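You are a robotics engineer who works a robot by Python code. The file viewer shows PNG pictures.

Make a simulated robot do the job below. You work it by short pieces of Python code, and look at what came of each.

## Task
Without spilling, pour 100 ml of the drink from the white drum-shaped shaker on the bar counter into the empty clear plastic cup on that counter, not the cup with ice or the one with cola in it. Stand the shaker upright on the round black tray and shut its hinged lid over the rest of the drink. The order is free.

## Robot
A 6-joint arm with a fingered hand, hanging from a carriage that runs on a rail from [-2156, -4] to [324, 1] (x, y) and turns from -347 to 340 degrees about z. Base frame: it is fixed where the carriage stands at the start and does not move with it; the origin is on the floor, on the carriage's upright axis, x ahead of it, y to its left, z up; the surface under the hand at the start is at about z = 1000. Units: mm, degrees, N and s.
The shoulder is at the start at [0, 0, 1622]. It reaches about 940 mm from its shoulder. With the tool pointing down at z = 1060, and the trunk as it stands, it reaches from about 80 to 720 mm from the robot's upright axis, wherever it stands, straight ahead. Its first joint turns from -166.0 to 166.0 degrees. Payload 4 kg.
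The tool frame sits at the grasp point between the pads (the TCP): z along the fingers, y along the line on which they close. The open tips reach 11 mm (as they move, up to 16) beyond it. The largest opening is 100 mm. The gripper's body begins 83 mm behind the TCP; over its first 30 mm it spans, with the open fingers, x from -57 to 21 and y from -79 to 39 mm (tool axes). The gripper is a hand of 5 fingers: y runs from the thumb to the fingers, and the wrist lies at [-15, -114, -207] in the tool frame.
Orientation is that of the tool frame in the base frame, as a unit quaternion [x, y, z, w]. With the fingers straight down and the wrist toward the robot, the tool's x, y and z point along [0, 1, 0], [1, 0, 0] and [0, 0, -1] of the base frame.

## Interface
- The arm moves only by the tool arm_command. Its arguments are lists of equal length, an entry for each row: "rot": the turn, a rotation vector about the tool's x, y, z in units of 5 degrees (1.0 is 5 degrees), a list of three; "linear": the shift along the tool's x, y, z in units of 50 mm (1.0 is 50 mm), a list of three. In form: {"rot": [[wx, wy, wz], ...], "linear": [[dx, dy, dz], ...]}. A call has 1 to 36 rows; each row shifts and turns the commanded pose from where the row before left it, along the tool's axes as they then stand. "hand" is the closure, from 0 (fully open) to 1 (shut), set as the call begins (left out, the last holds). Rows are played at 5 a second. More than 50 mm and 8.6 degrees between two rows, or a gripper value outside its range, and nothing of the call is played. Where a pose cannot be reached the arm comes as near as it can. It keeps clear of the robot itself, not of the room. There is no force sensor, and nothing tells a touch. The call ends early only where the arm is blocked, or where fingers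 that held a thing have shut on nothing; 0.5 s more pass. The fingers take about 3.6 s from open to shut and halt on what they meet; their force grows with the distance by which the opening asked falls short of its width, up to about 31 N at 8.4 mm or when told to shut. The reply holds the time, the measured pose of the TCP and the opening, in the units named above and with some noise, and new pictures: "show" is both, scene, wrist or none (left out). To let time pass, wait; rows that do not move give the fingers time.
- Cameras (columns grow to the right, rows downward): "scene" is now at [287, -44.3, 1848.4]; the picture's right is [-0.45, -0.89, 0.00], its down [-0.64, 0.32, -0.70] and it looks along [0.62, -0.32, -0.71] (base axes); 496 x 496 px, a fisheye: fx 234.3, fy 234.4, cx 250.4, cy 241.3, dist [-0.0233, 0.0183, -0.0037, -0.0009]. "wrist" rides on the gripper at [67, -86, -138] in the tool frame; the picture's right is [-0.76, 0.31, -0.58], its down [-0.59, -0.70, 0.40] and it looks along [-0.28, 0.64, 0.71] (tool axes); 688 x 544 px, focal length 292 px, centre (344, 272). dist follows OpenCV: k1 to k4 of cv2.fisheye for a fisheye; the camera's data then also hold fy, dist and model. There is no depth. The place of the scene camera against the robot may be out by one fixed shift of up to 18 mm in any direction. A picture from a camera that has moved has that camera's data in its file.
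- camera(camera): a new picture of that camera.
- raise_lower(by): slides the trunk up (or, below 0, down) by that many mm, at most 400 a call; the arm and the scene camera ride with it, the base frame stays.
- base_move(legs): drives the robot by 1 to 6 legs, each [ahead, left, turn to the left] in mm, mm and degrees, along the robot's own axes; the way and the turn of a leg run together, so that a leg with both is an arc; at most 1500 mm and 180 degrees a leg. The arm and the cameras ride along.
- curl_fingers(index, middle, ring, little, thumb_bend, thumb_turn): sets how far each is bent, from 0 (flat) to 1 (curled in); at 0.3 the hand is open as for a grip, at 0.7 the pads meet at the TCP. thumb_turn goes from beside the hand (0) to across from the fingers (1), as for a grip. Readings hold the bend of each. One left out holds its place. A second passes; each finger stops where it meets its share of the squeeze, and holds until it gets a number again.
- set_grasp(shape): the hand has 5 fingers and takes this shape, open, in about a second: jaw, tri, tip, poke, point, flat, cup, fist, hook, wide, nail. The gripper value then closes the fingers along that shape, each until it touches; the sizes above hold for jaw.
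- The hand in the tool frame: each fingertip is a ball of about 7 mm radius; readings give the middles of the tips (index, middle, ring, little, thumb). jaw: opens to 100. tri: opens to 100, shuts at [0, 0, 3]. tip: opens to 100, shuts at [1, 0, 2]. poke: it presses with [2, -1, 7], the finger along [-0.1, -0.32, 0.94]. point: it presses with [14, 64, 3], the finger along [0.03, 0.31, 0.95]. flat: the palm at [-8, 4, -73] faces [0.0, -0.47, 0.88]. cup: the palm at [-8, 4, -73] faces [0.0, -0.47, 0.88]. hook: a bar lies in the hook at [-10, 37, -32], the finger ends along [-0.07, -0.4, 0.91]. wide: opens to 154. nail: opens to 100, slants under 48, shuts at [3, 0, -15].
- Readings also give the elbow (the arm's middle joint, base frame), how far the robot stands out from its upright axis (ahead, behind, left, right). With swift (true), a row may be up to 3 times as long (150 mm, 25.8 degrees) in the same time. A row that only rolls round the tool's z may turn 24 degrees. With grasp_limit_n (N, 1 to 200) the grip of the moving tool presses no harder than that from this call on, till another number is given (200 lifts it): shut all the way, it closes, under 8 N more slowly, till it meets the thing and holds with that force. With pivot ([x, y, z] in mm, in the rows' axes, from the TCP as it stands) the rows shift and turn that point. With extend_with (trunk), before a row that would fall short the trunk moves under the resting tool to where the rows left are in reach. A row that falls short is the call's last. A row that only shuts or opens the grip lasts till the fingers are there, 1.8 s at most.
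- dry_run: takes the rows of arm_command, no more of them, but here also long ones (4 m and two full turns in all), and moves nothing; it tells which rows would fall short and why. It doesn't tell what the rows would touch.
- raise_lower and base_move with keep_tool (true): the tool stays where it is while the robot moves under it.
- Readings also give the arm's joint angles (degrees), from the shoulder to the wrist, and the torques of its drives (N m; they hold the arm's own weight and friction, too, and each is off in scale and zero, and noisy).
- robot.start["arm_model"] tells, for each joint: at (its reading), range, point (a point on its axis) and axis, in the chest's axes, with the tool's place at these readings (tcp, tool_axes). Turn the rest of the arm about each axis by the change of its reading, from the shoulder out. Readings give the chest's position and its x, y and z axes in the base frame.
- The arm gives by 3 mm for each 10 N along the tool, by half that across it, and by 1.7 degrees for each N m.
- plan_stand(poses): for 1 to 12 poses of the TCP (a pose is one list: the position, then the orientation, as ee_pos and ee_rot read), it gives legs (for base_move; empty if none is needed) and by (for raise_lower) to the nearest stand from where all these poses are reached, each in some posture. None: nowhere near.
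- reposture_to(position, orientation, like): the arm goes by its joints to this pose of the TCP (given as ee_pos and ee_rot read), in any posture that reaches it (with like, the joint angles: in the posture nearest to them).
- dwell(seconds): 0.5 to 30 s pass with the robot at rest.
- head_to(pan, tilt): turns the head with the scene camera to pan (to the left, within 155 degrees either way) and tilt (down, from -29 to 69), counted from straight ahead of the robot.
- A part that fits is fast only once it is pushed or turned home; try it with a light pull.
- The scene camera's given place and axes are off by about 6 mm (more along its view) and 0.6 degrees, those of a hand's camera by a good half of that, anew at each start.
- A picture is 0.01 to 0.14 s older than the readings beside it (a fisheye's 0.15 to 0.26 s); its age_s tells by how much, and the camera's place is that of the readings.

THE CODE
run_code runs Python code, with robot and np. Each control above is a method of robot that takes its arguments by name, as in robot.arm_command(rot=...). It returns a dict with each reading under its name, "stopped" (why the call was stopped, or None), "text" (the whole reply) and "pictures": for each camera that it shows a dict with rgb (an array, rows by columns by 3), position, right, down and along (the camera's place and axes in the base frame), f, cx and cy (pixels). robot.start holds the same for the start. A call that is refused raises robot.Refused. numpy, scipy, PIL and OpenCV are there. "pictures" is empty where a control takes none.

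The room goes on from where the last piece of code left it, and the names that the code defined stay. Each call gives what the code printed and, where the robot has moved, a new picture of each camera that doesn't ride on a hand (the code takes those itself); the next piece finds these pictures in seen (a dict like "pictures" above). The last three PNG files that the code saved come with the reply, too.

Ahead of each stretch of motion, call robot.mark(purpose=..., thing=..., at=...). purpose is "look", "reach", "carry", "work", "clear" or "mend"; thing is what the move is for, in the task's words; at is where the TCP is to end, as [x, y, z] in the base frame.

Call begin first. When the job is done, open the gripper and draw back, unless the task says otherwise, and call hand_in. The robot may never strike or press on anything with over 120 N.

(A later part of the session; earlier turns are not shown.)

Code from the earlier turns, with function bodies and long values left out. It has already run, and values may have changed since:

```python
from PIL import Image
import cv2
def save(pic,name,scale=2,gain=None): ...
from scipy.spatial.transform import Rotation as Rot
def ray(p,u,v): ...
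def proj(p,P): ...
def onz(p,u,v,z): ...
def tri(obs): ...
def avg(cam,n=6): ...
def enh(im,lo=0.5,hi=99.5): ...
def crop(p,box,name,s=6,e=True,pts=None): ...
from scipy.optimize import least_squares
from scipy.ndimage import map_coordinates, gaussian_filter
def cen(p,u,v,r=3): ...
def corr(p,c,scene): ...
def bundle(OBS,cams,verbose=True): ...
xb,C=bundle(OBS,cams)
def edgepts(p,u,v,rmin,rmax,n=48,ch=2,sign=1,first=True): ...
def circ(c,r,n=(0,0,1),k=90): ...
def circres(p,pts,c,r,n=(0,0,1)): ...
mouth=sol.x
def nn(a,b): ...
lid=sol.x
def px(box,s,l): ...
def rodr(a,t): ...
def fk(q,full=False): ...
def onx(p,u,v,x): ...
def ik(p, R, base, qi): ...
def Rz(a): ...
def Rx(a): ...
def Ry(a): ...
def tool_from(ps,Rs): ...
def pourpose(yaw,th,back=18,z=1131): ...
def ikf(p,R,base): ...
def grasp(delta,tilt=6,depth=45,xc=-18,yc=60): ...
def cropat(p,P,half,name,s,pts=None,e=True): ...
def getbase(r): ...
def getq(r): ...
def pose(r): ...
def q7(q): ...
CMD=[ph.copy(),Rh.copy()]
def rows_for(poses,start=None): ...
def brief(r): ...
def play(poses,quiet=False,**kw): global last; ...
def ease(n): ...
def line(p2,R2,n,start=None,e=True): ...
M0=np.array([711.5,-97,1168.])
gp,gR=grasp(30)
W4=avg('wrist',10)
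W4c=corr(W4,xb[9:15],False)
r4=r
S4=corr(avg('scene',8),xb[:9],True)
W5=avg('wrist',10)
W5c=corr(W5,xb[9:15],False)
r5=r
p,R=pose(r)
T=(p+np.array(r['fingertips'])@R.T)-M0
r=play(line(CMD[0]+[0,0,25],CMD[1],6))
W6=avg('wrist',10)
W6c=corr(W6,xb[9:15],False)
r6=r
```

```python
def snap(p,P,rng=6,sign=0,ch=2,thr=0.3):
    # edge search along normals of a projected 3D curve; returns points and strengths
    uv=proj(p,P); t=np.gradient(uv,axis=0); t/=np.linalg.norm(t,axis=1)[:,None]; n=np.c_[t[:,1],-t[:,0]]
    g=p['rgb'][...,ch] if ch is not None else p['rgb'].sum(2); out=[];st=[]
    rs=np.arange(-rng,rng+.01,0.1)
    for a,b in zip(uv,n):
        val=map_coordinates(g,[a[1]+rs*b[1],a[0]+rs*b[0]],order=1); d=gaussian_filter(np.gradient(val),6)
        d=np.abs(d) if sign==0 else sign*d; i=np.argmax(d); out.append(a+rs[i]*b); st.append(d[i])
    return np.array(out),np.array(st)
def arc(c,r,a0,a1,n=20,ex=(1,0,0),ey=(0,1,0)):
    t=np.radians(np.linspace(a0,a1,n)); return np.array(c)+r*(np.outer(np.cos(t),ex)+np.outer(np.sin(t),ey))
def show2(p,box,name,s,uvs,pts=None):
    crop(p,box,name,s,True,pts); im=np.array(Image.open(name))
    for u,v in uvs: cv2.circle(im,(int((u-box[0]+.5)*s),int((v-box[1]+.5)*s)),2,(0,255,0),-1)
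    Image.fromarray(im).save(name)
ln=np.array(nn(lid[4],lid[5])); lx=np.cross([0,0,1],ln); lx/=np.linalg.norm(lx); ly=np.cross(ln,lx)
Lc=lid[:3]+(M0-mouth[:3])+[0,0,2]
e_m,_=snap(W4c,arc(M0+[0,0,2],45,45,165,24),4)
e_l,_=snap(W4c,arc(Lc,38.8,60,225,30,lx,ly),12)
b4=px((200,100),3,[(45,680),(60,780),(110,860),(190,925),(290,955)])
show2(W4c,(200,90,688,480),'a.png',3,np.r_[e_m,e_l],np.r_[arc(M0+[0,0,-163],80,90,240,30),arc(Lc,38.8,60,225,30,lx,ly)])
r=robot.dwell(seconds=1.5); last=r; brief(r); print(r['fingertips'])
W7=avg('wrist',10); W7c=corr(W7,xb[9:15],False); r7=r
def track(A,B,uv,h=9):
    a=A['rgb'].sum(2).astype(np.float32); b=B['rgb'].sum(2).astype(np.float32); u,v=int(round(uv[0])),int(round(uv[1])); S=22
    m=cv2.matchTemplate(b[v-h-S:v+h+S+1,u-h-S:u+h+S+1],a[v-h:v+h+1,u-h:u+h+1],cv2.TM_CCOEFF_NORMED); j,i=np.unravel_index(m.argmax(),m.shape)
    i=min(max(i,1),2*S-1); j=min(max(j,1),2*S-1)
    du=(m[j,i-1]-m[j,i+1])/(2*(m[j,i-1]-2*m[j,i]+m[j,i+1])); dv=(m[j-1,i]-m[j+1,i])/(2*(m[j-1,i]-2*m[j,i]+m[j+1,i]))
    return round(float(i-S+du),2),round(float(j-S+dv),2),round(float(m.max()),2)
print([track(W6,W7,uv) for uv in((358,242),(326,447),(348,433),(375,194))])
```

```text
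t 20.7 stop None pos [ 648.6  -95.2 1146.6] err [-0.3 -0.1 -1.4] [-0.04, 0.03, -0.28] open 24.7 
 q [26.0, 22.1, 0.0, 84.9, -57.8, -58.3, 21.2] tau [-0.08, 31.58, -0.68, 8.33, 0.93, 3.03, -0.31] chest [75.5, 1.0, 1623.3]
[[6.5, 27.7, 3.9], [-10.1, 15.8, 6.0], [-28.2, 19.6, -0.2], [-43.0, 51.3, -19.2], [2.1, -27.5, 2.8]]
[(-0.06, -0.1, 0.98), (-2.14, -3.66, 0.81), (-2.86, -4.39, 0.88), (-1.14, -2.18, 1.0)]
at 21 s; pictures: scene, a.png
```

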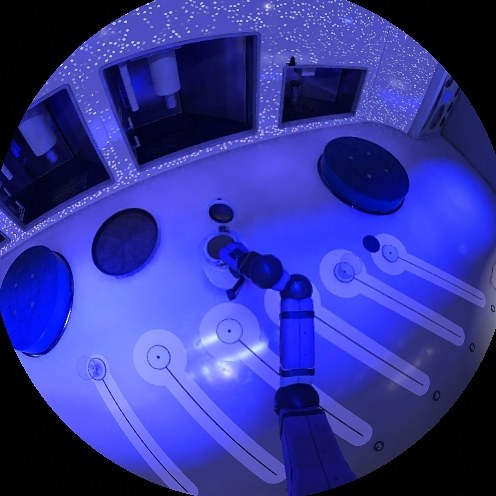

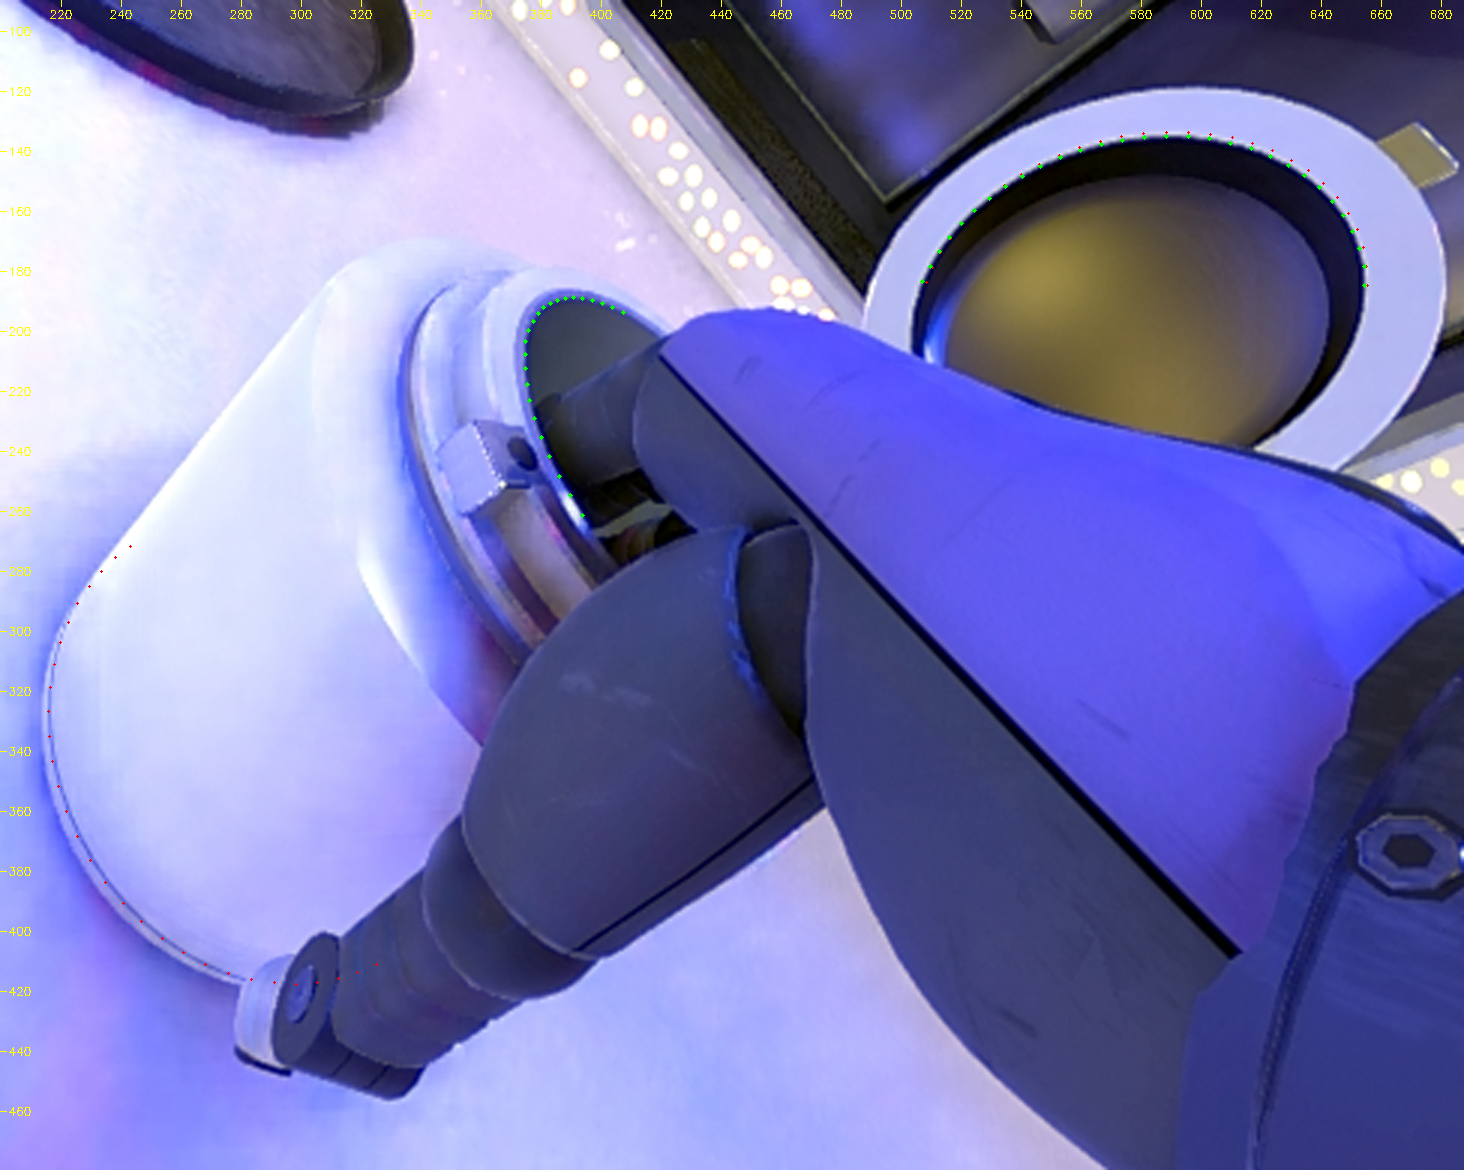

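```python
M1=M0+[0,0,2]; RS0=Rz(45)
def onplane(p,uv,c,n):
    out=[]
    for u,v in uv:
        d=ray(p,u,v); out.append(p['position']+d*((np.array(c)-p['position'])@n)/(d@n))
    return np.array(out)
ez=np.array([0,0,1.])
e_m,_=snap(W4c,arc(M1,45,40,160,24),4)
e_l,_=snap(W4c,arc(Lc,38.8,-10,200,30,lx,ly),5)
print(e_l[[0,-1]])
e_lo,_=snap(W4c,arc(Lc,50,110,200,14,lx,ly),4); 
e_b,_=snap(W4c,arc(M0+[0,0,-164],80.7,125,210,20),3,ch=0)
loc=lambda P:(P-M1)@RS0
CURV={'m':(loc(onplane(W4c,e_m,M1,ez)),2),'l':(loc(onplane(W4c,e_l,Lc,ln)),2),'b':(loc(onplane(W4c,e_b,M0+[0,0,-164],ez)),0)}
show2(W4c,(200,90,688,480),'a.png',3,np.r_[e_m,e_l,e_b])
crop(W7c,(200,90,688,480),'b.png',3)
```

```text
[[596.8 248.7]
 [521.6 162.2]]
at 21 s; pictures: a.png, b.png
```

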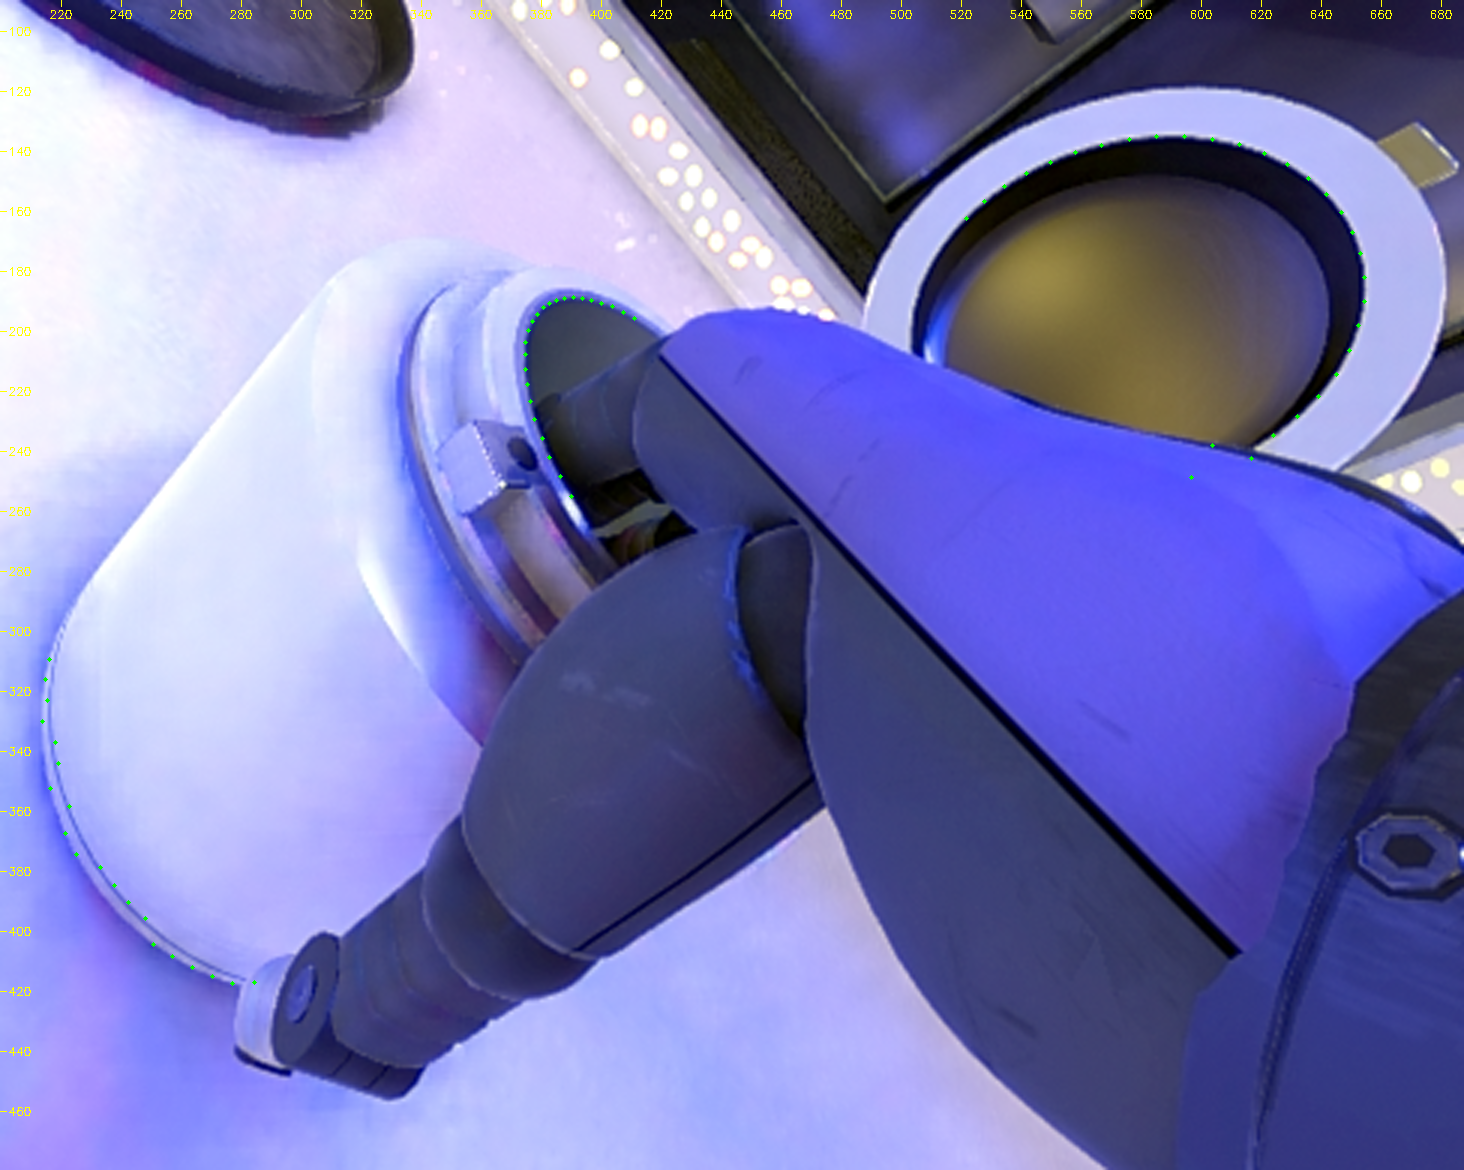

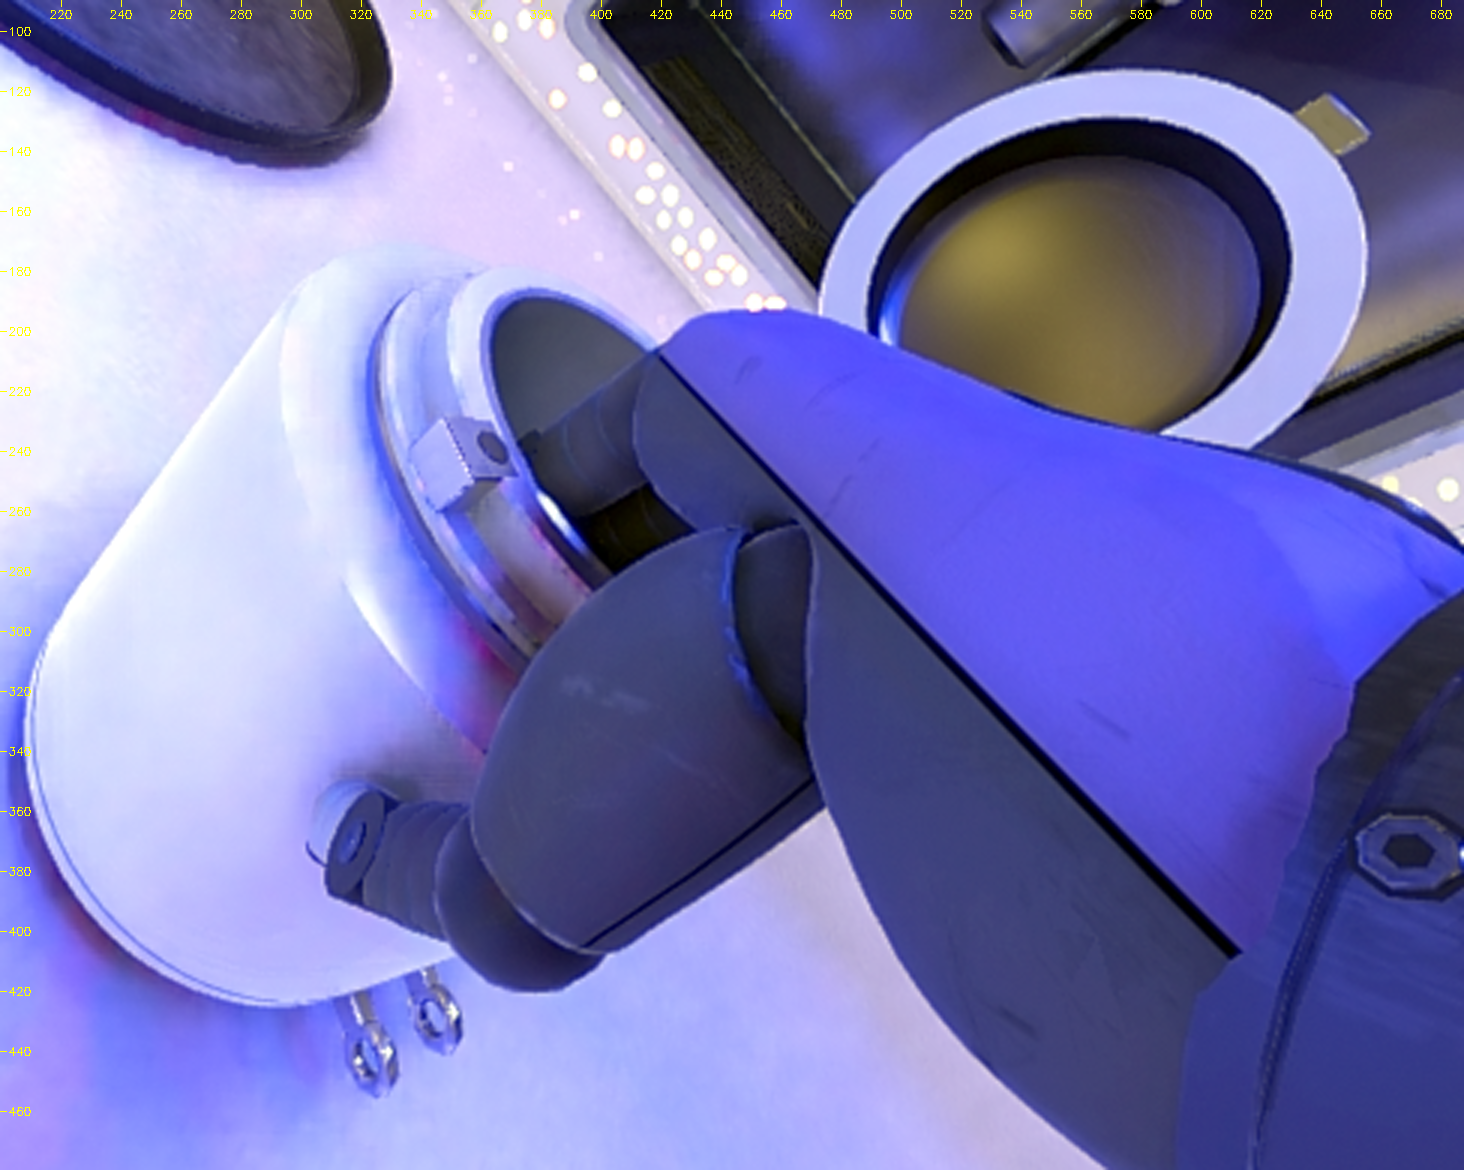

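```python
def snap2(p,P,rng,mode):
    uv=proj(p,P); t=np.gradient(uv,axis=0); t/=np.linalg.norm(t,axis=1)[:,None]; n=np.c_[t[:,1],-t[:,0]]
    n*=np.sign(((uv-uv.mean(0))*n).sum(1).mean())
    g=p['rgb'][...,2] if mode=='edge' else p['rgb'].sum(2); rs=np.arange(-rng-2,rng+2.01,0.1); out=[]
    for a,b in zip(uv,n):
        val=map_coordinates(g,[a[1]+rs*b[1],a[0]+rs*b[0]],order=1)
        if mode=='edge': d=gaussian_filter(np.gradient(val),6)
        else:
            v=gaussian_filter(val,3); d=np.minimum(np.roll(v,14),np.roll(v,-14))-v
        i=20+np.argmax(d[20:-20]); out.append(a+rs[i]*b)
    return np.array(out),n
def smoothcurve(P,c,ex,ey,a0,a1,n):
    d=P-c; a=np.radians(np.linspace(a0,a1,len(P))); r=np.hypot(d@ex,d@ey)
    B=lambda a:np.c_[np.ones_like(a),np.cos(a),np.sin(a)]
    k=least_squares(lambda k:B(a)@k-r,[np.median(r),0,0],loss='cauchy',f_scale=.2).x; print('curve',k)
    t=np.radians(np.linspace(a0,a1,n)); return c+(B(t)@k)[:,None]*(np.outer(np.cos(t),ex)+np.outer(np.sin(t),ey))
ex,ey=np.eye(3)[:2]; CURV={}
for nme,c,r_,a0,a1,e1,e2,mode in(('m',M1,45,45,165,ex,ey,'edge'),('l',Lc,38.8,20,228,lx,ly,'edge'),('b',M1+[0,0,-161],80.3,120,207,ex,ey,'line')):
    e,_=snap2(W4c,arc(c,r_,a0,a1,40,e1,e2),3,mode)
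    CURV[nme]=(loc(smoothcurve(onplane(W4c,e,c,np.cross(e1,e2)),c,e1,e2,a0,a1,40)),mode)
def blob(p,u,v):
    g=p['rgb'][...,2]; s=gaussian_filter(g,2.2)-gaussian_filter(np.clip(g,0,None),5); u0,v0=int(round(u)),int(round(v))
    a=g[v0-8:v0+9,u0-8:u0+9]; th=(np.median(a[6:11,6:11])+np.percentile(a,70))/2
    from scipy.ndimage import label
    L,_=label(a<th); m=L==L[8,8]; yy,xx=np.nonzero(m); return np.array([u0-8+xx.mean(),v0-8+yy.mean()]),m.sum()
h4,n4=blob(W4c,373,240.5); print(h4,n4); HOLE=loc(onplane(W4c,[h4],M1+[0,0,1],ez))[0]
def fitshaker(p,ps,Rs,rngs=(12,8,5,3,2)):
    for it,rng in enumerate(rngs):
        ob={k:snap2(p,ps+P@Rs.T,rng,m) for k,(P,m) in CURV.items()}
        h=None
        if rng<=3:
            h,nb=blob(p,*proj(p,ps+Rs@HOLE)[0])
            if not 0.6*n4<nb<1.5*n4: h=None
        def f(x):
            R=Rs@Rot.from_rotvec(np.radians(x[3:])).as_matrix(); q=ps+x[:3]
            res=[((proj(p,q+CURV[k][0]@R.T)-e)*n).sum(1) for k,(e,n) in ob.items()]
            if h is not None: res+=[np.tile(proj(p,q+R@HOLE)[0]-h,4)]
            return np.concatenate(res+[x*0.03])
        s=least_squares(f,np.zeros(6),loss='cauchy',f_scale=max(.4,rng/4)); ps=ps+s.x[:3]; Rs=Rs@Rot.from_rotvec(np.radians(s.x[3:])).as_matrix()
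    return ps,Rs,[np.median(np.abs(s.fun[i*40:i*40+40])).round(2).item() for i in range(3)]+[h is not None]
def tiltof(Rs): z=Rs[:,2]; return np.degrees(np.arccos(z[2])).round(2).item(),np.degrees(np.arctan2(z[1],z[0])).round(1).item()
def camR(p): return np.c_[p['right'],p['down'],p['along']]
REL=[camR(W4c).T@(M1-W4c['position']),camR(W4c).T@RS0]; REL0=[a.copy() for a in REL]
def measure(W,r,rngs=(12,8,5,3,2)):
    ps,Rs,res=fitshaker(W,W['position']+camR(W)@REL[0],camR(W)@REL[1],rngs)
    Rs=Rot.from_matrix(Rs).as_matrix()
    REL[0],REL[1]=camR(W).T@(ps-W['position']),camR(W).T@Rs
    p,R=pose(r); T=((p+np.array(r['fingertips'])@R.T)-ps)@Rs
    print('mouth',ps,'tilt',tiltof(Rs),'res',res,'in-hand turn',np.degrees(Rot.from_matrix(REL0[1].T@REL[1]).as_rotvec()).round(2).tolist(),'\n  tips r',np.hypot(T[:,0],T[:,1]),'depth',T[:,2],'az',np.degrees(np.arctan2(T[:,1],T[:,0]))%360)
    return ps,Rs
for W,r_ in((W4c,r4),(W5c,r5),(W6c,r6),(W7c,r7)): ps,Rs=measure(W,r_,(25,18,12,8,5,3,2,2) if W is W6c else (8,5,3,2,2))
def model(ps,Rs): return np.concatenate([ps+P@Rs.T for P,_ in CURV.values()]+[[ps+Rs@HOLE]])
crop(W7c,(200,90,688,480),'b.png',3,pts=model(ps,Rs))
```

```text
curve [44.9 -1.2 -0.3]
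curve [39.2  0.7 -1.3]
curve [81.1 -0.2 -0.5]
[374.3 241.6] 88
mouth [ 711.6  -97.  1170. ] tilt (0.09, 66.9) res [0.07, 0.09, 0.09, True] in-hand turn [-0.03, 0.08, -0.14] 
  tips r [ 24.6   7.4  10.5  26.8 118.6] depth [-41.3 -46.1 -41.6 -21.2 -56.5] az [ 72.4  82.1 221.7 219.3 141.1]
mouth [ 712.1  -94.  1170.7] tilt (0.04, 38.7) res [0.11, 0.1, 0.09, True] in-hand turn [-0.75, -0.46, 0.8] 
  tips r [36.5 44.6 39.3 30.4 88.4] depth [-49.4 -50.8 -45.4 -24.2 -53.3] az [117.  149.6 165.7 216.1 138.3]
mouth [ 711.9  -90.7 1190.6] tilt (3.97, 55.8) res [0.1, 0.09, 0.1, True] in-hand turn [-0.88, 3.57, 0.23] 
  tips r [36.2 43.8 43.  32.7 88.8] depth [-46.9 -50.4 -45.3 -21.9 -53.2] az [117.3 148.1 167.5 216.2 138.7]
mouth [ 712.5  -90.5 1191.3] tilt (3.11, 52.6) res [0.1, 0.1, 0.09, True] in-hand turn [-0.04, 2.9, 1.64] 
  tips r [38.5 44.6 44.3 33.3 89.2] depth [-46.6 -50.9 -44.8 -21.9 -53.7] az [117.3 143.9 168.  215.  138.1]
at 21 s; pictures: b.png
```

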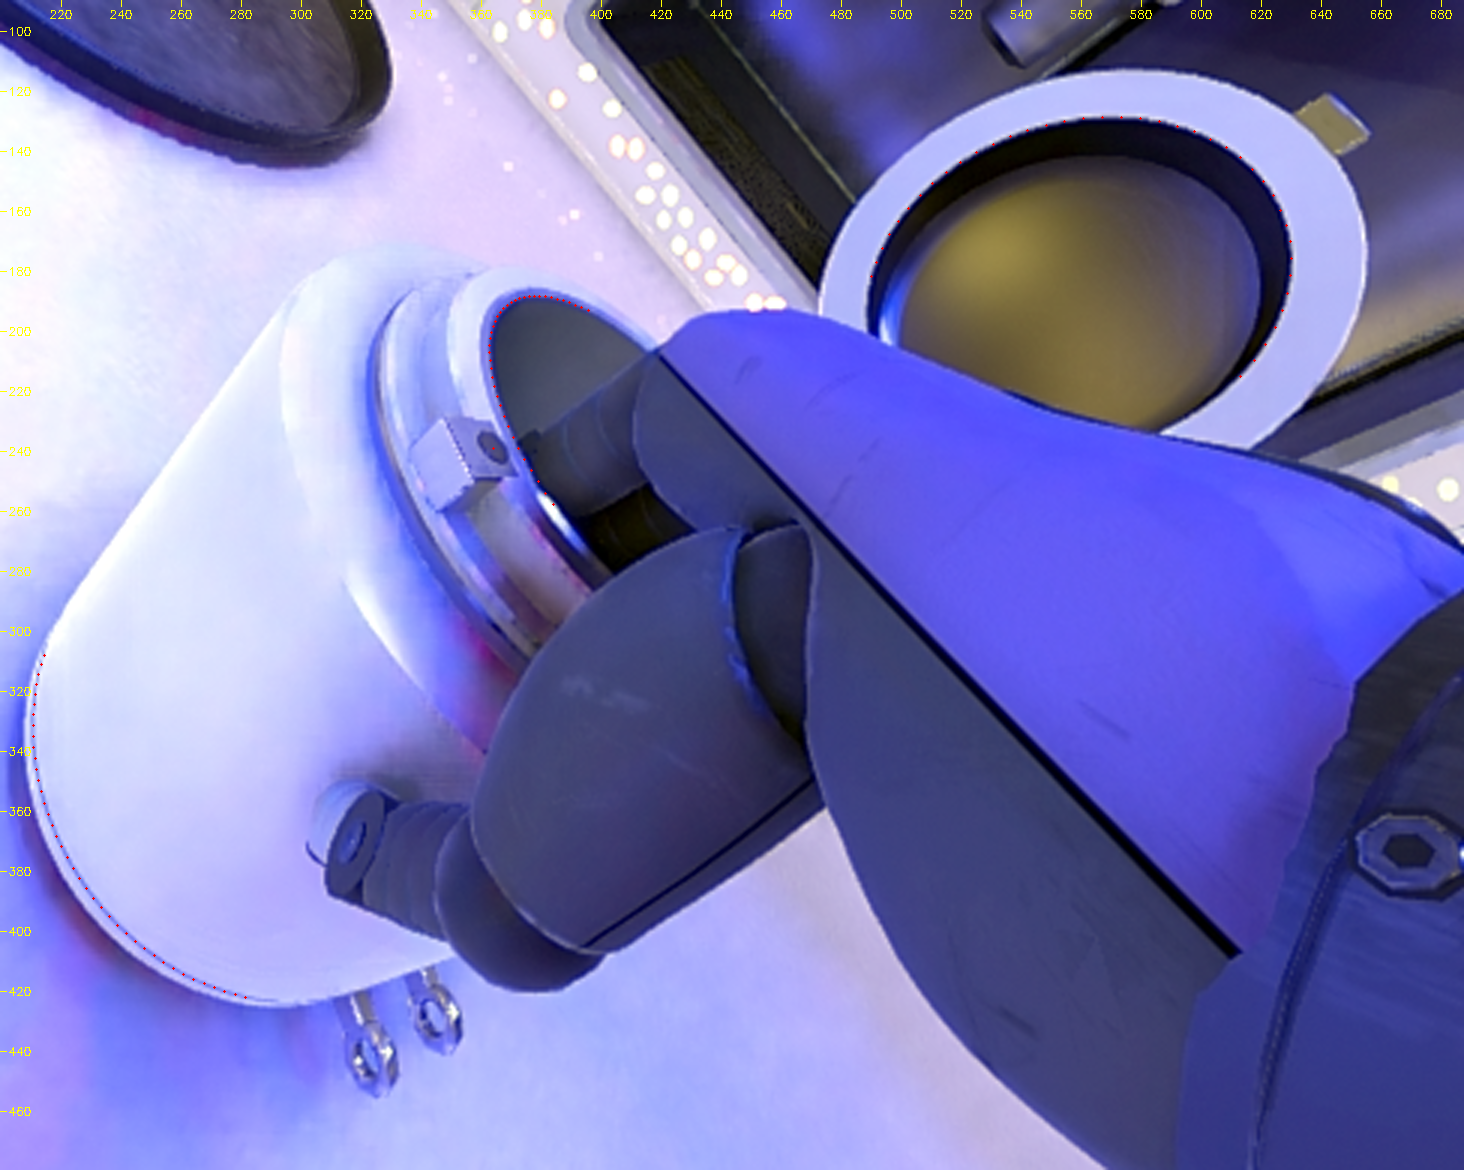

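```python
def setgrasp(ps,Rs):
    global gp,gR
    gp=Rs.T@(CMD[0]-ps); gR=Rs.T@CMD[1]
def shaker_from(p,R): Rs=R@gR.T; return p-Rs@gp,Rs
setgrasp(ps,Rs)
SH=np.concatenate([circ([0,0,z],r_,k=72) for r_,z in [(45,0),(55,0),(63,-15),(72,-18)]+[(81,z) for z in np.arange(-21,-170,-6)]+[(60,-166),(40,-166),(20,-166)]]+[loc(circ(Lc,52,ln,36)),loc(circ(Lc-ln*20,52,ln,36)),loc(np.array([[650,-182,1008],[674,-195,1008.]]))])
ZC=1003.; CUP=np.array([499.5,-510.,1078.])
def clear(ps,Rs):
    P=ps+SH@Rs.T; dr=np.hypot(P[:,0]-CUP[0],P[:,1]-CUP[1])-48; dz=P[:,2]-CUP[2]
    d=np.where((dr<0)&(dz<0),np.maximum(dr,dz),np.hypot(np.clip(dr,0,None),np.clip(dz,0,None)))
    return round(d.min()),round(P[:,2].min()-ZC)
def pourpose(yaw,th,back=18,z=1131):
    Rs=Rz(yaw)@Ry(th); lip=np.r_[CUP[:2],z]-back*Rz(yaw)[:,0]; return lip-Rs@[45,0,0],Rs
base=getbase(last); qa=getq(last)
def check(poses,step=1,sh=True):
    q=getq(last); base=getbase(last)
    for i,(p,R) in enumerate(poses):
        q2,e=ik(p,R,base,q); dq=np.abs(q2-q).max(); q=q2
        if i%step==0 or i==len(poses)-1 or e>.5:
            a,b=shaker_from(p,R); g=-b[2]
            print(i,q.round(0),'e%.1f dq%.0f'%(e,dq),*((a.round(0),tiltof(b),'dir %.0f'%np.degrees(np.arctan2(g[1],g[0])),clear(a,b)) if sh else (p,)))
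def bez(P,s):
    P=[np.array(a,float) for a in P]
    while len(P)>1: P=[a*(1-s)+b*s for a,b in zip(P,P[1:])]
    return P[0]
pe,Re=pourpose(85,52,back=15,z=1195)
dR0=Rot.from_matrix((Rz(46.5)@Ry(3)).T@Rs).as_rotvec()
path=[]
for s in ease(30):
    m=bez([ps,[715,-110,1265],[620,-470,1300],pe],s); yaw=bez([46.5,35,45,85],s); th=bez([3,12,42,52],s)
    path.append(tool_from(m,Rz(yaw)@Ry(th)@Rot.from_rotvec(dR0*(1-s)).as_matrix()))
check(path,2)
```

```text
0 [ 26.  22.  85. -58. -58.  21.] e0.0 dq0 [ 712.  -91. 1192.] (3.2, 52.3) dir 6 (310, 20)
2 [ 26.  23.  86. -59. -60.  23.] e0.0 dq1 [ 712.  -93. 1197.] (3.91, 50.3) dir 5 (306, 24)
4 [ 26.  24.  87. -61. -63.  26.] e0.0 dq2 [ 711. -100. 1207.] (5.43, 47.5) dir 3 (295, 32)
6 [ 27.  26.  88. -67. -66.  32.] e0.0 dq4 [ 708. -116. 1219.] (7.9, 45.0) dir 2 (273, 42)
8 [ 30.  30.  86. -78. -70.  41.] e0.0 dq6 [ 701. -145. 1233.] (11.44, 43.4) dir 1 (237, 52)
9 [ 31.  33.  85. -84. -71.  45.] e0.9 dq6 [ 696. -164. 1240.] (13.59, 43.1) dir 1 (214, 57)
10 [ 33.  34.  84. -84. -73.  43.] e9.3 dq2 [ 690. -186. 1246.] (15.99, 43.0) dir 1 (189, 62)
11 [ 35.  35.  83. -84. -74.  40.] e17.2 dq3 [ 682. -211. 1252.] (18.58, 43.4) dir 1 (162, 67)
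12 [ 37.  37.  80. -84. -76.  36.] e23.8 dq4 [ 673. -238. 1257.] (21.35, 44.1) dir 0 (136, 71)
13 [ 39.  40.  77. -84. -78.  32.] e28.5 dq4 [ 663. -267. 1261.] (24.23, 45.3) dir 0 (114, 75)
14 [ 41.  43.  72. -84. -79.  27.] e30.5 dq5 [ 652. -298. 1265.] (27.17, 46.8) dir 0 (101, 78)
15 [ 44.  47.  66. -84. -80.  21.] e29.3 dq6 [ 640. -329. 1267.] (30.12, 48.7) dir 0 (88, 80)
16 [ 46.  51.  59. -84. -81.  15.] e24.8 dq6 [ 627. -359. 1268.] (33.03, 51.1) dir 0 (74, 82)
17 [ 49.  53.  55. -84. -82.   9.] e17.9 dq6 [ 613. -389. 1268.] (35.83, 53.7) dir 0 (56, 84)
18 [ 52.  55.  53. -84. -82.   2.] e9.6 dq6 [ 599. -417. 1267.] (38.48, 56.7) dir 0 (34, 84)
19 [ 54.  56.  52. -84. -81.  -4.] e0.8 dq7 [ 585. -443. 1265.] (40.93, 59.9) dir 0 (13, 84)
20 [ 56.  56.  52. -78. -81. -16.] e0.0 dq12 [ 571. -466. 1262.] (43.15, 63.3) dir 0 (8, 83)
22 [ 60.  55.  50. -66. -80. -39.] e0.0 dq11 [ 545. -504. 1253.] (46.84, 70.2) dir 0 (6, 79)
24 [ 62.  55.  48. -58. -78. -57.] e0.0 dq8 [ 523. -530. 1244.] (49.47, 76.6) dir 0 (25, 72)
26 [ 64.  55.  45. -54. -75. -68.] e0.0 dq5 [ 506. -545. 1236.] (51.12, 81.7) dir 0 (33, 66)
28 [ 65.  56.  44. -53. -74. -73.] e0.0 dq2 [ 497. -552. 1231.] (51.9, 84.6) dir 0 (36, 63)
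29 [ 65.  56.  44. -53. -74. -74.] e0.0 dq1 [ 496. -553. 1230.] (52.0, 85.0) dir 0 (36, 62)
at 21 s; pictures: none, as the robot has not moved
```

```python
from scipy.optimize import minimize
base=getbase(last); Bp=np.array([base[0],base[1],base[3]]); Rb=Rz(base[2])
def fkb(q): p,R=fk(q); return Bp+Rb@p,Rot.from_matrix(Rb@R).as_matrix()
qa,_=ik(*CMD,base,getq(last)); pe,Re=pourpose(85,52,back=20,z=1195); qe,e=ik(*tool_from(pe,Re),base,np.array([65,56,44,-53,-74,-74.]))
def clearf(ps,Rs):
    P=ps+SH@Rs.T; dr=np.hypot(P[:,0]-CUP[0],P[:,1]-CUP[1])-48; dz=P[:,2]-CUP[2]
    d=np.where((dr<0)&(dz<0),np.maximum(dr,dz),np.hypot(np.clip(dr,0,None),np.clip(dz,0,None)))
    return d.min(),P[:,2].min()-ZC
def jp(x,s): return bez([qa,qa+(qe-qa)/3+x[:6],qa+2*(qe-qa)/3+x[6:],qe],s)
def cost(x):
    res=list(x*[.15,.15,.1,.05,.05,.05,.15,.15,.1,.05,.05,.05])
    for s in np.linspace(0.04,.96,24):
        q=jp(x,s); a,b=shaker_from(*fkb(q)); c,h=clearf(a,b); g=-b[2]
        res+=[max(0,34-c)/2,max(0,min(45,20+150*s)-h)/3,max(0,abs(q[3])-74),max(0,25-q[2]),g[1]*8,(np.degrees(np.arcsin(g[0]))-(3+49*s))/8]
    return np.array(res)
sol=least_squares(cost,np.zeros(12)); print(sol.x,sol.cost)
path=[fkb(jp(sol.x,s)) for s in ease(30)]
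check(path,2)
rot,lin=rows_for(path); print(np.linalg.norm(rot,axis=1).max()*5,np.linalg.norm(lin,axis=1).max()*50)
print(robot.dry_run(rot=rot,linear=lin)['text'])
```

```text
[  0.1   8.2   1.8  25.3 -19.2  29.2   0.2  12.9   3.   25.  -29.6  28.1] 9.387571088883716
0 [ 26.  22.  84. -58. -58.  21.] e0.0 dq1 [ 713.  -94. 1192.] (3.25, 51.9) dir 6 (307, 20)
2 [ 27.  24.  83. -56. -60.  21.] e0.0 dq1 [ 720. -120. 1197.] (4.29, 47.7) dir 5 (285, 23)
4 [ 29.  27.  82. -52. -63.  20.] e0.0 dq2 [ 727. -166. 1206.] (6.26, 42.0) dir 4 (244, 31)
6 [ 32.  30.  79. -48. -67.  18.] e0.0 dq2 [ 730. -226. 1220.] (9.1, 36.3) dir 5 (189, 41)
8 [ 35.  34.  76. -44. -72.  15.] e0.0 dq2 [ 724. -293. 1236.] (12.75, 31.5) dir 6 (130, 55)
10 [ 38.  39.  73. -40. -77.  10.] e0.0 dq3 [ 709. -358. 1254.] (17.18, 28.3) dir 7 (82, 69)
12 [ 42.  43.  69. -37. -81.   3.] e0.0 dq4 [ 685. -417. 1270.] (22.28, 27.5) dir 7 (74, 84)
14 [ 46.  47.  65. -35. -84.  -6.] e0.0 dq5 [ 657. -466. 1282.] (27.85, 29.4) dir 7 (66, 96)
16 [ 50.  51.  61. -35. -86. -17.] e0.0 dq5 [ 625. -505. 1289.] (33.55, 34.0) dir 6 (45, 104)
18 [ 53.  53.  57. -37. -85. -28.] e0.0 dq6 [ 594. -532. 1288.] (38.94, 41.1) dir 5 (34, 106)
20 [ 57.  55.  53. -40. -84. -41.] e0.0 dq6 [ 565. -550. 1280.] (43.55, 50.3) dir 3 (36, 102)
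22 [ 60.  56.  49. -43. -81. -52.] e0.0 dq6 [ 539. -559. 1267.] (47.07, 60.6) dir 1 (50, 92)
24 [ 62.  57.  46. -46. -78. -63.] e0.0 dq5 [ 519. -561. 1252.] (49.52, 70.9) dir 0 (51, 81)
26 [ 64.  57.  44. -49. -75. -71.] e0.0 dq4 [ 504. -560. 1239.] (51.08, 79.4) dir -0 (45, 70)
28 [ 65.  57.  42. -50. -74. -75.] e0.0 dq2 [ 496. -558. 1232.] (51.89, 84.3) dir -0 (40, 63)
29 [ 65.  56.  42. -51. -73. -76.] e0.0 dq1 [ 495. -558. 1230.] (52.0, 85.0) dir 0 (39, 62)
6.079648050770132 33.895480214547845
every row is in reach
fingertips at the last pose, as now bent (base frame): [[458.0, -600.0, 1216.0], [464.0, -616.0, 1228.0], [481.0, -617.0, 1237.0], [511.0, -592.0, 1239.0], [429.0, -634.0, 1250.0]]
at 21 s; pictures: scene
```

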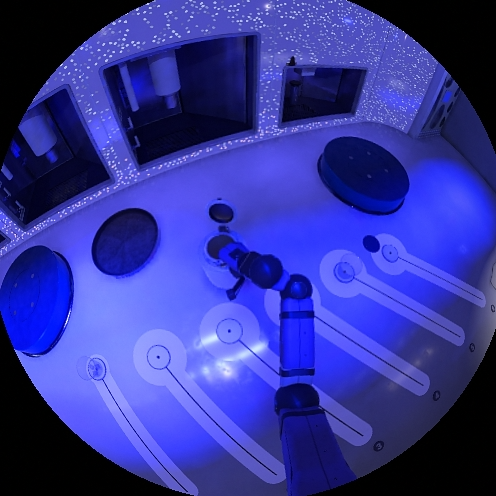

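```python
path=[fkb(jp(sol.x,s)) for s in ease(36)]; carry_x=sol.x.copy()
robot.mark(purpose='carry',thing='shaker to the empty clear plastic cup',at=path[-1][0].round().tolist())
r=play(path); print(r['bend'])
W8=corr(avg('wrist',10),xb[9:15],False); r8=r
ps,Rs=measure(W8,r,(25,18,12,8,5,3,2,2))
crop(W8,(150,0,688,480),'a.png',2,pts=np.r_[model(ps,Rs),circ(CUP,46.5,k=40)])
S8=corr(avg('scene',10),xb[:9],True); cropat(S8,CUP,55,'b.png',8,pts=circ(CUP,46.5,k=24))
```

```text
t 29.1 stop None pos [ 446.5 -615.3 1237. ] err [-0.2  1.6 -0.6] [0.16, 0.09, -0.25] open 21.5 
 q [65.1, 56.4, 0.0, 42.7, -51.1, -73.8, -75.2] tau [-0.57, 45.0, -0.73, 8.3, 0.34, 2.04, -0.33] chest [75.6, 1.4, 1623.3]
[0.53, 0.62, 0.59, 0.41, 0.55, 1.0]
mouth [ 493.2 -557.  1235.6] tilt (45.51, 82.6) res [0.18, 0.1, 0.08, True] in-hand turn [1.17, -3.54, 5.48] 
  tips r [36.  42.9 41.5 35.1 87.6] depth [-48.3 -48.9 -42.2 -21.3 -49.2] az [115.9 143.8 168.2 208.8 137.2]
b.png (np.int64(296), np.int64(208), np.int64(406), np.int64(318))
at 29 s; pictures: scene, a.png, b.png
```

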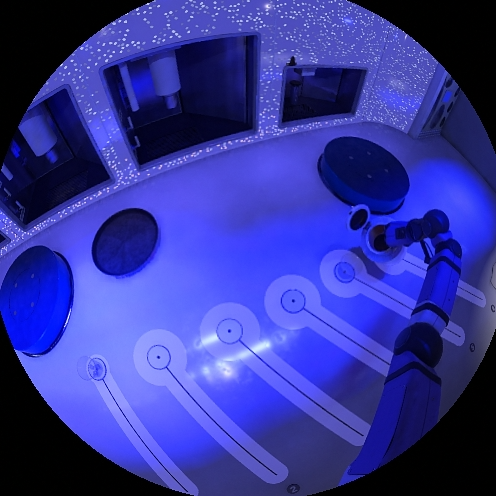

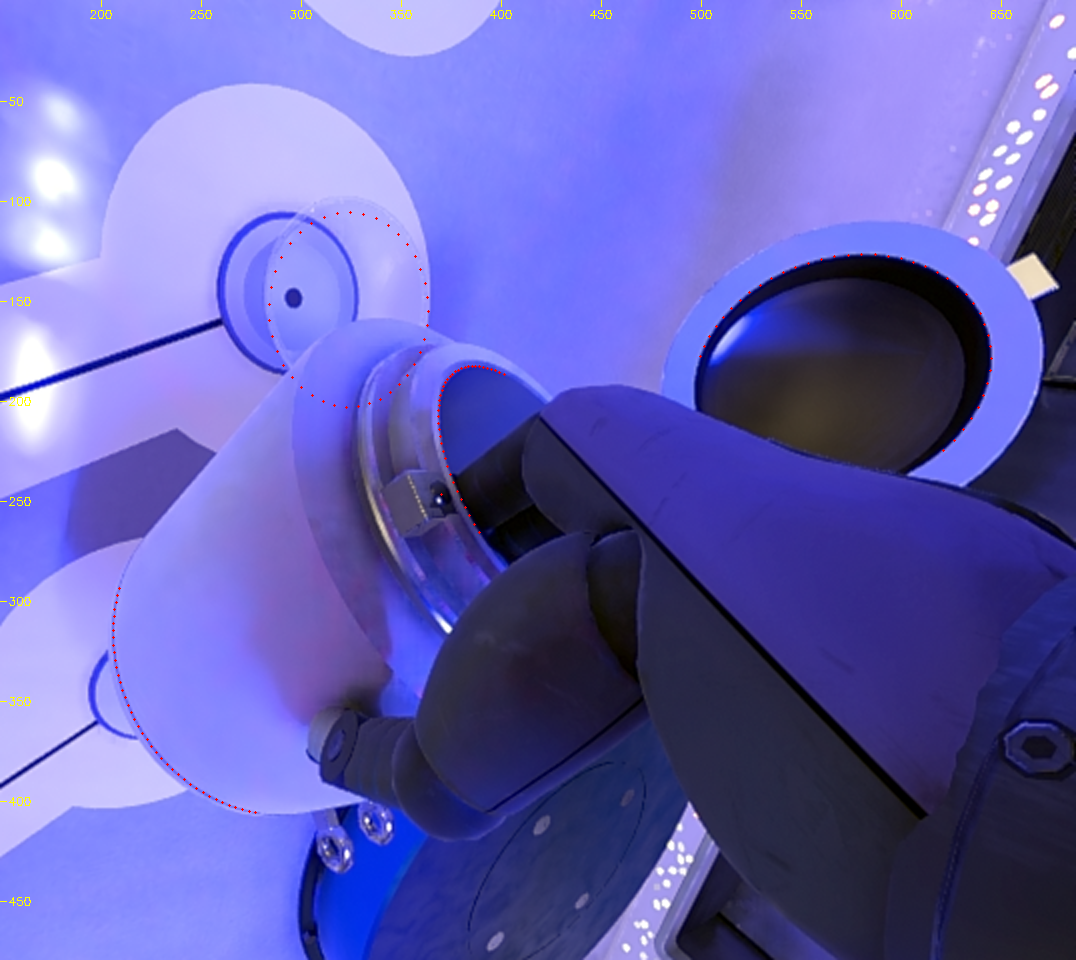

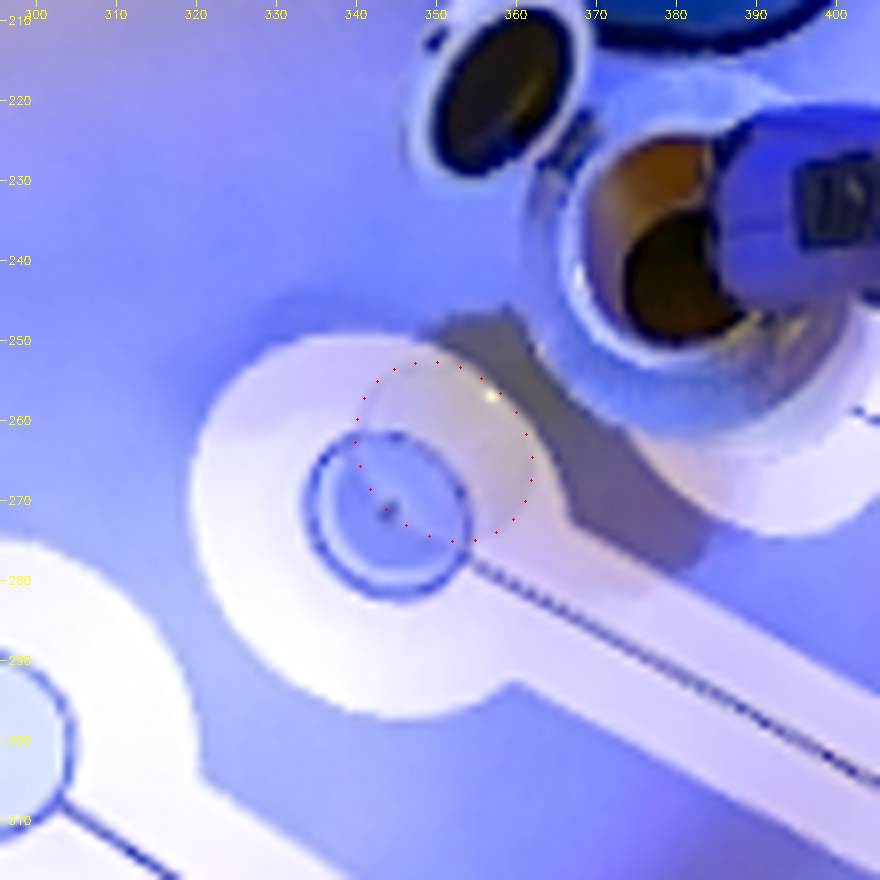

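```python
W8=corr(avg('wrist',24),xb[9:15],False); S8=corr(avg('scene',24),xb[:9],True)
crop(W8,(245,85,380,200),'a.png',9)
crop(S8,(355,212,400,262),'b.png',18,pts=np.concatenate([ps+circ([0,0,z],45,k=40)@Rs.T for z in(0,)]))
crop(W8,(150,120,330,300),'c.png',5,e=False)
```

```text
at 29 s; pictures: a.png, b.png, c.png
```

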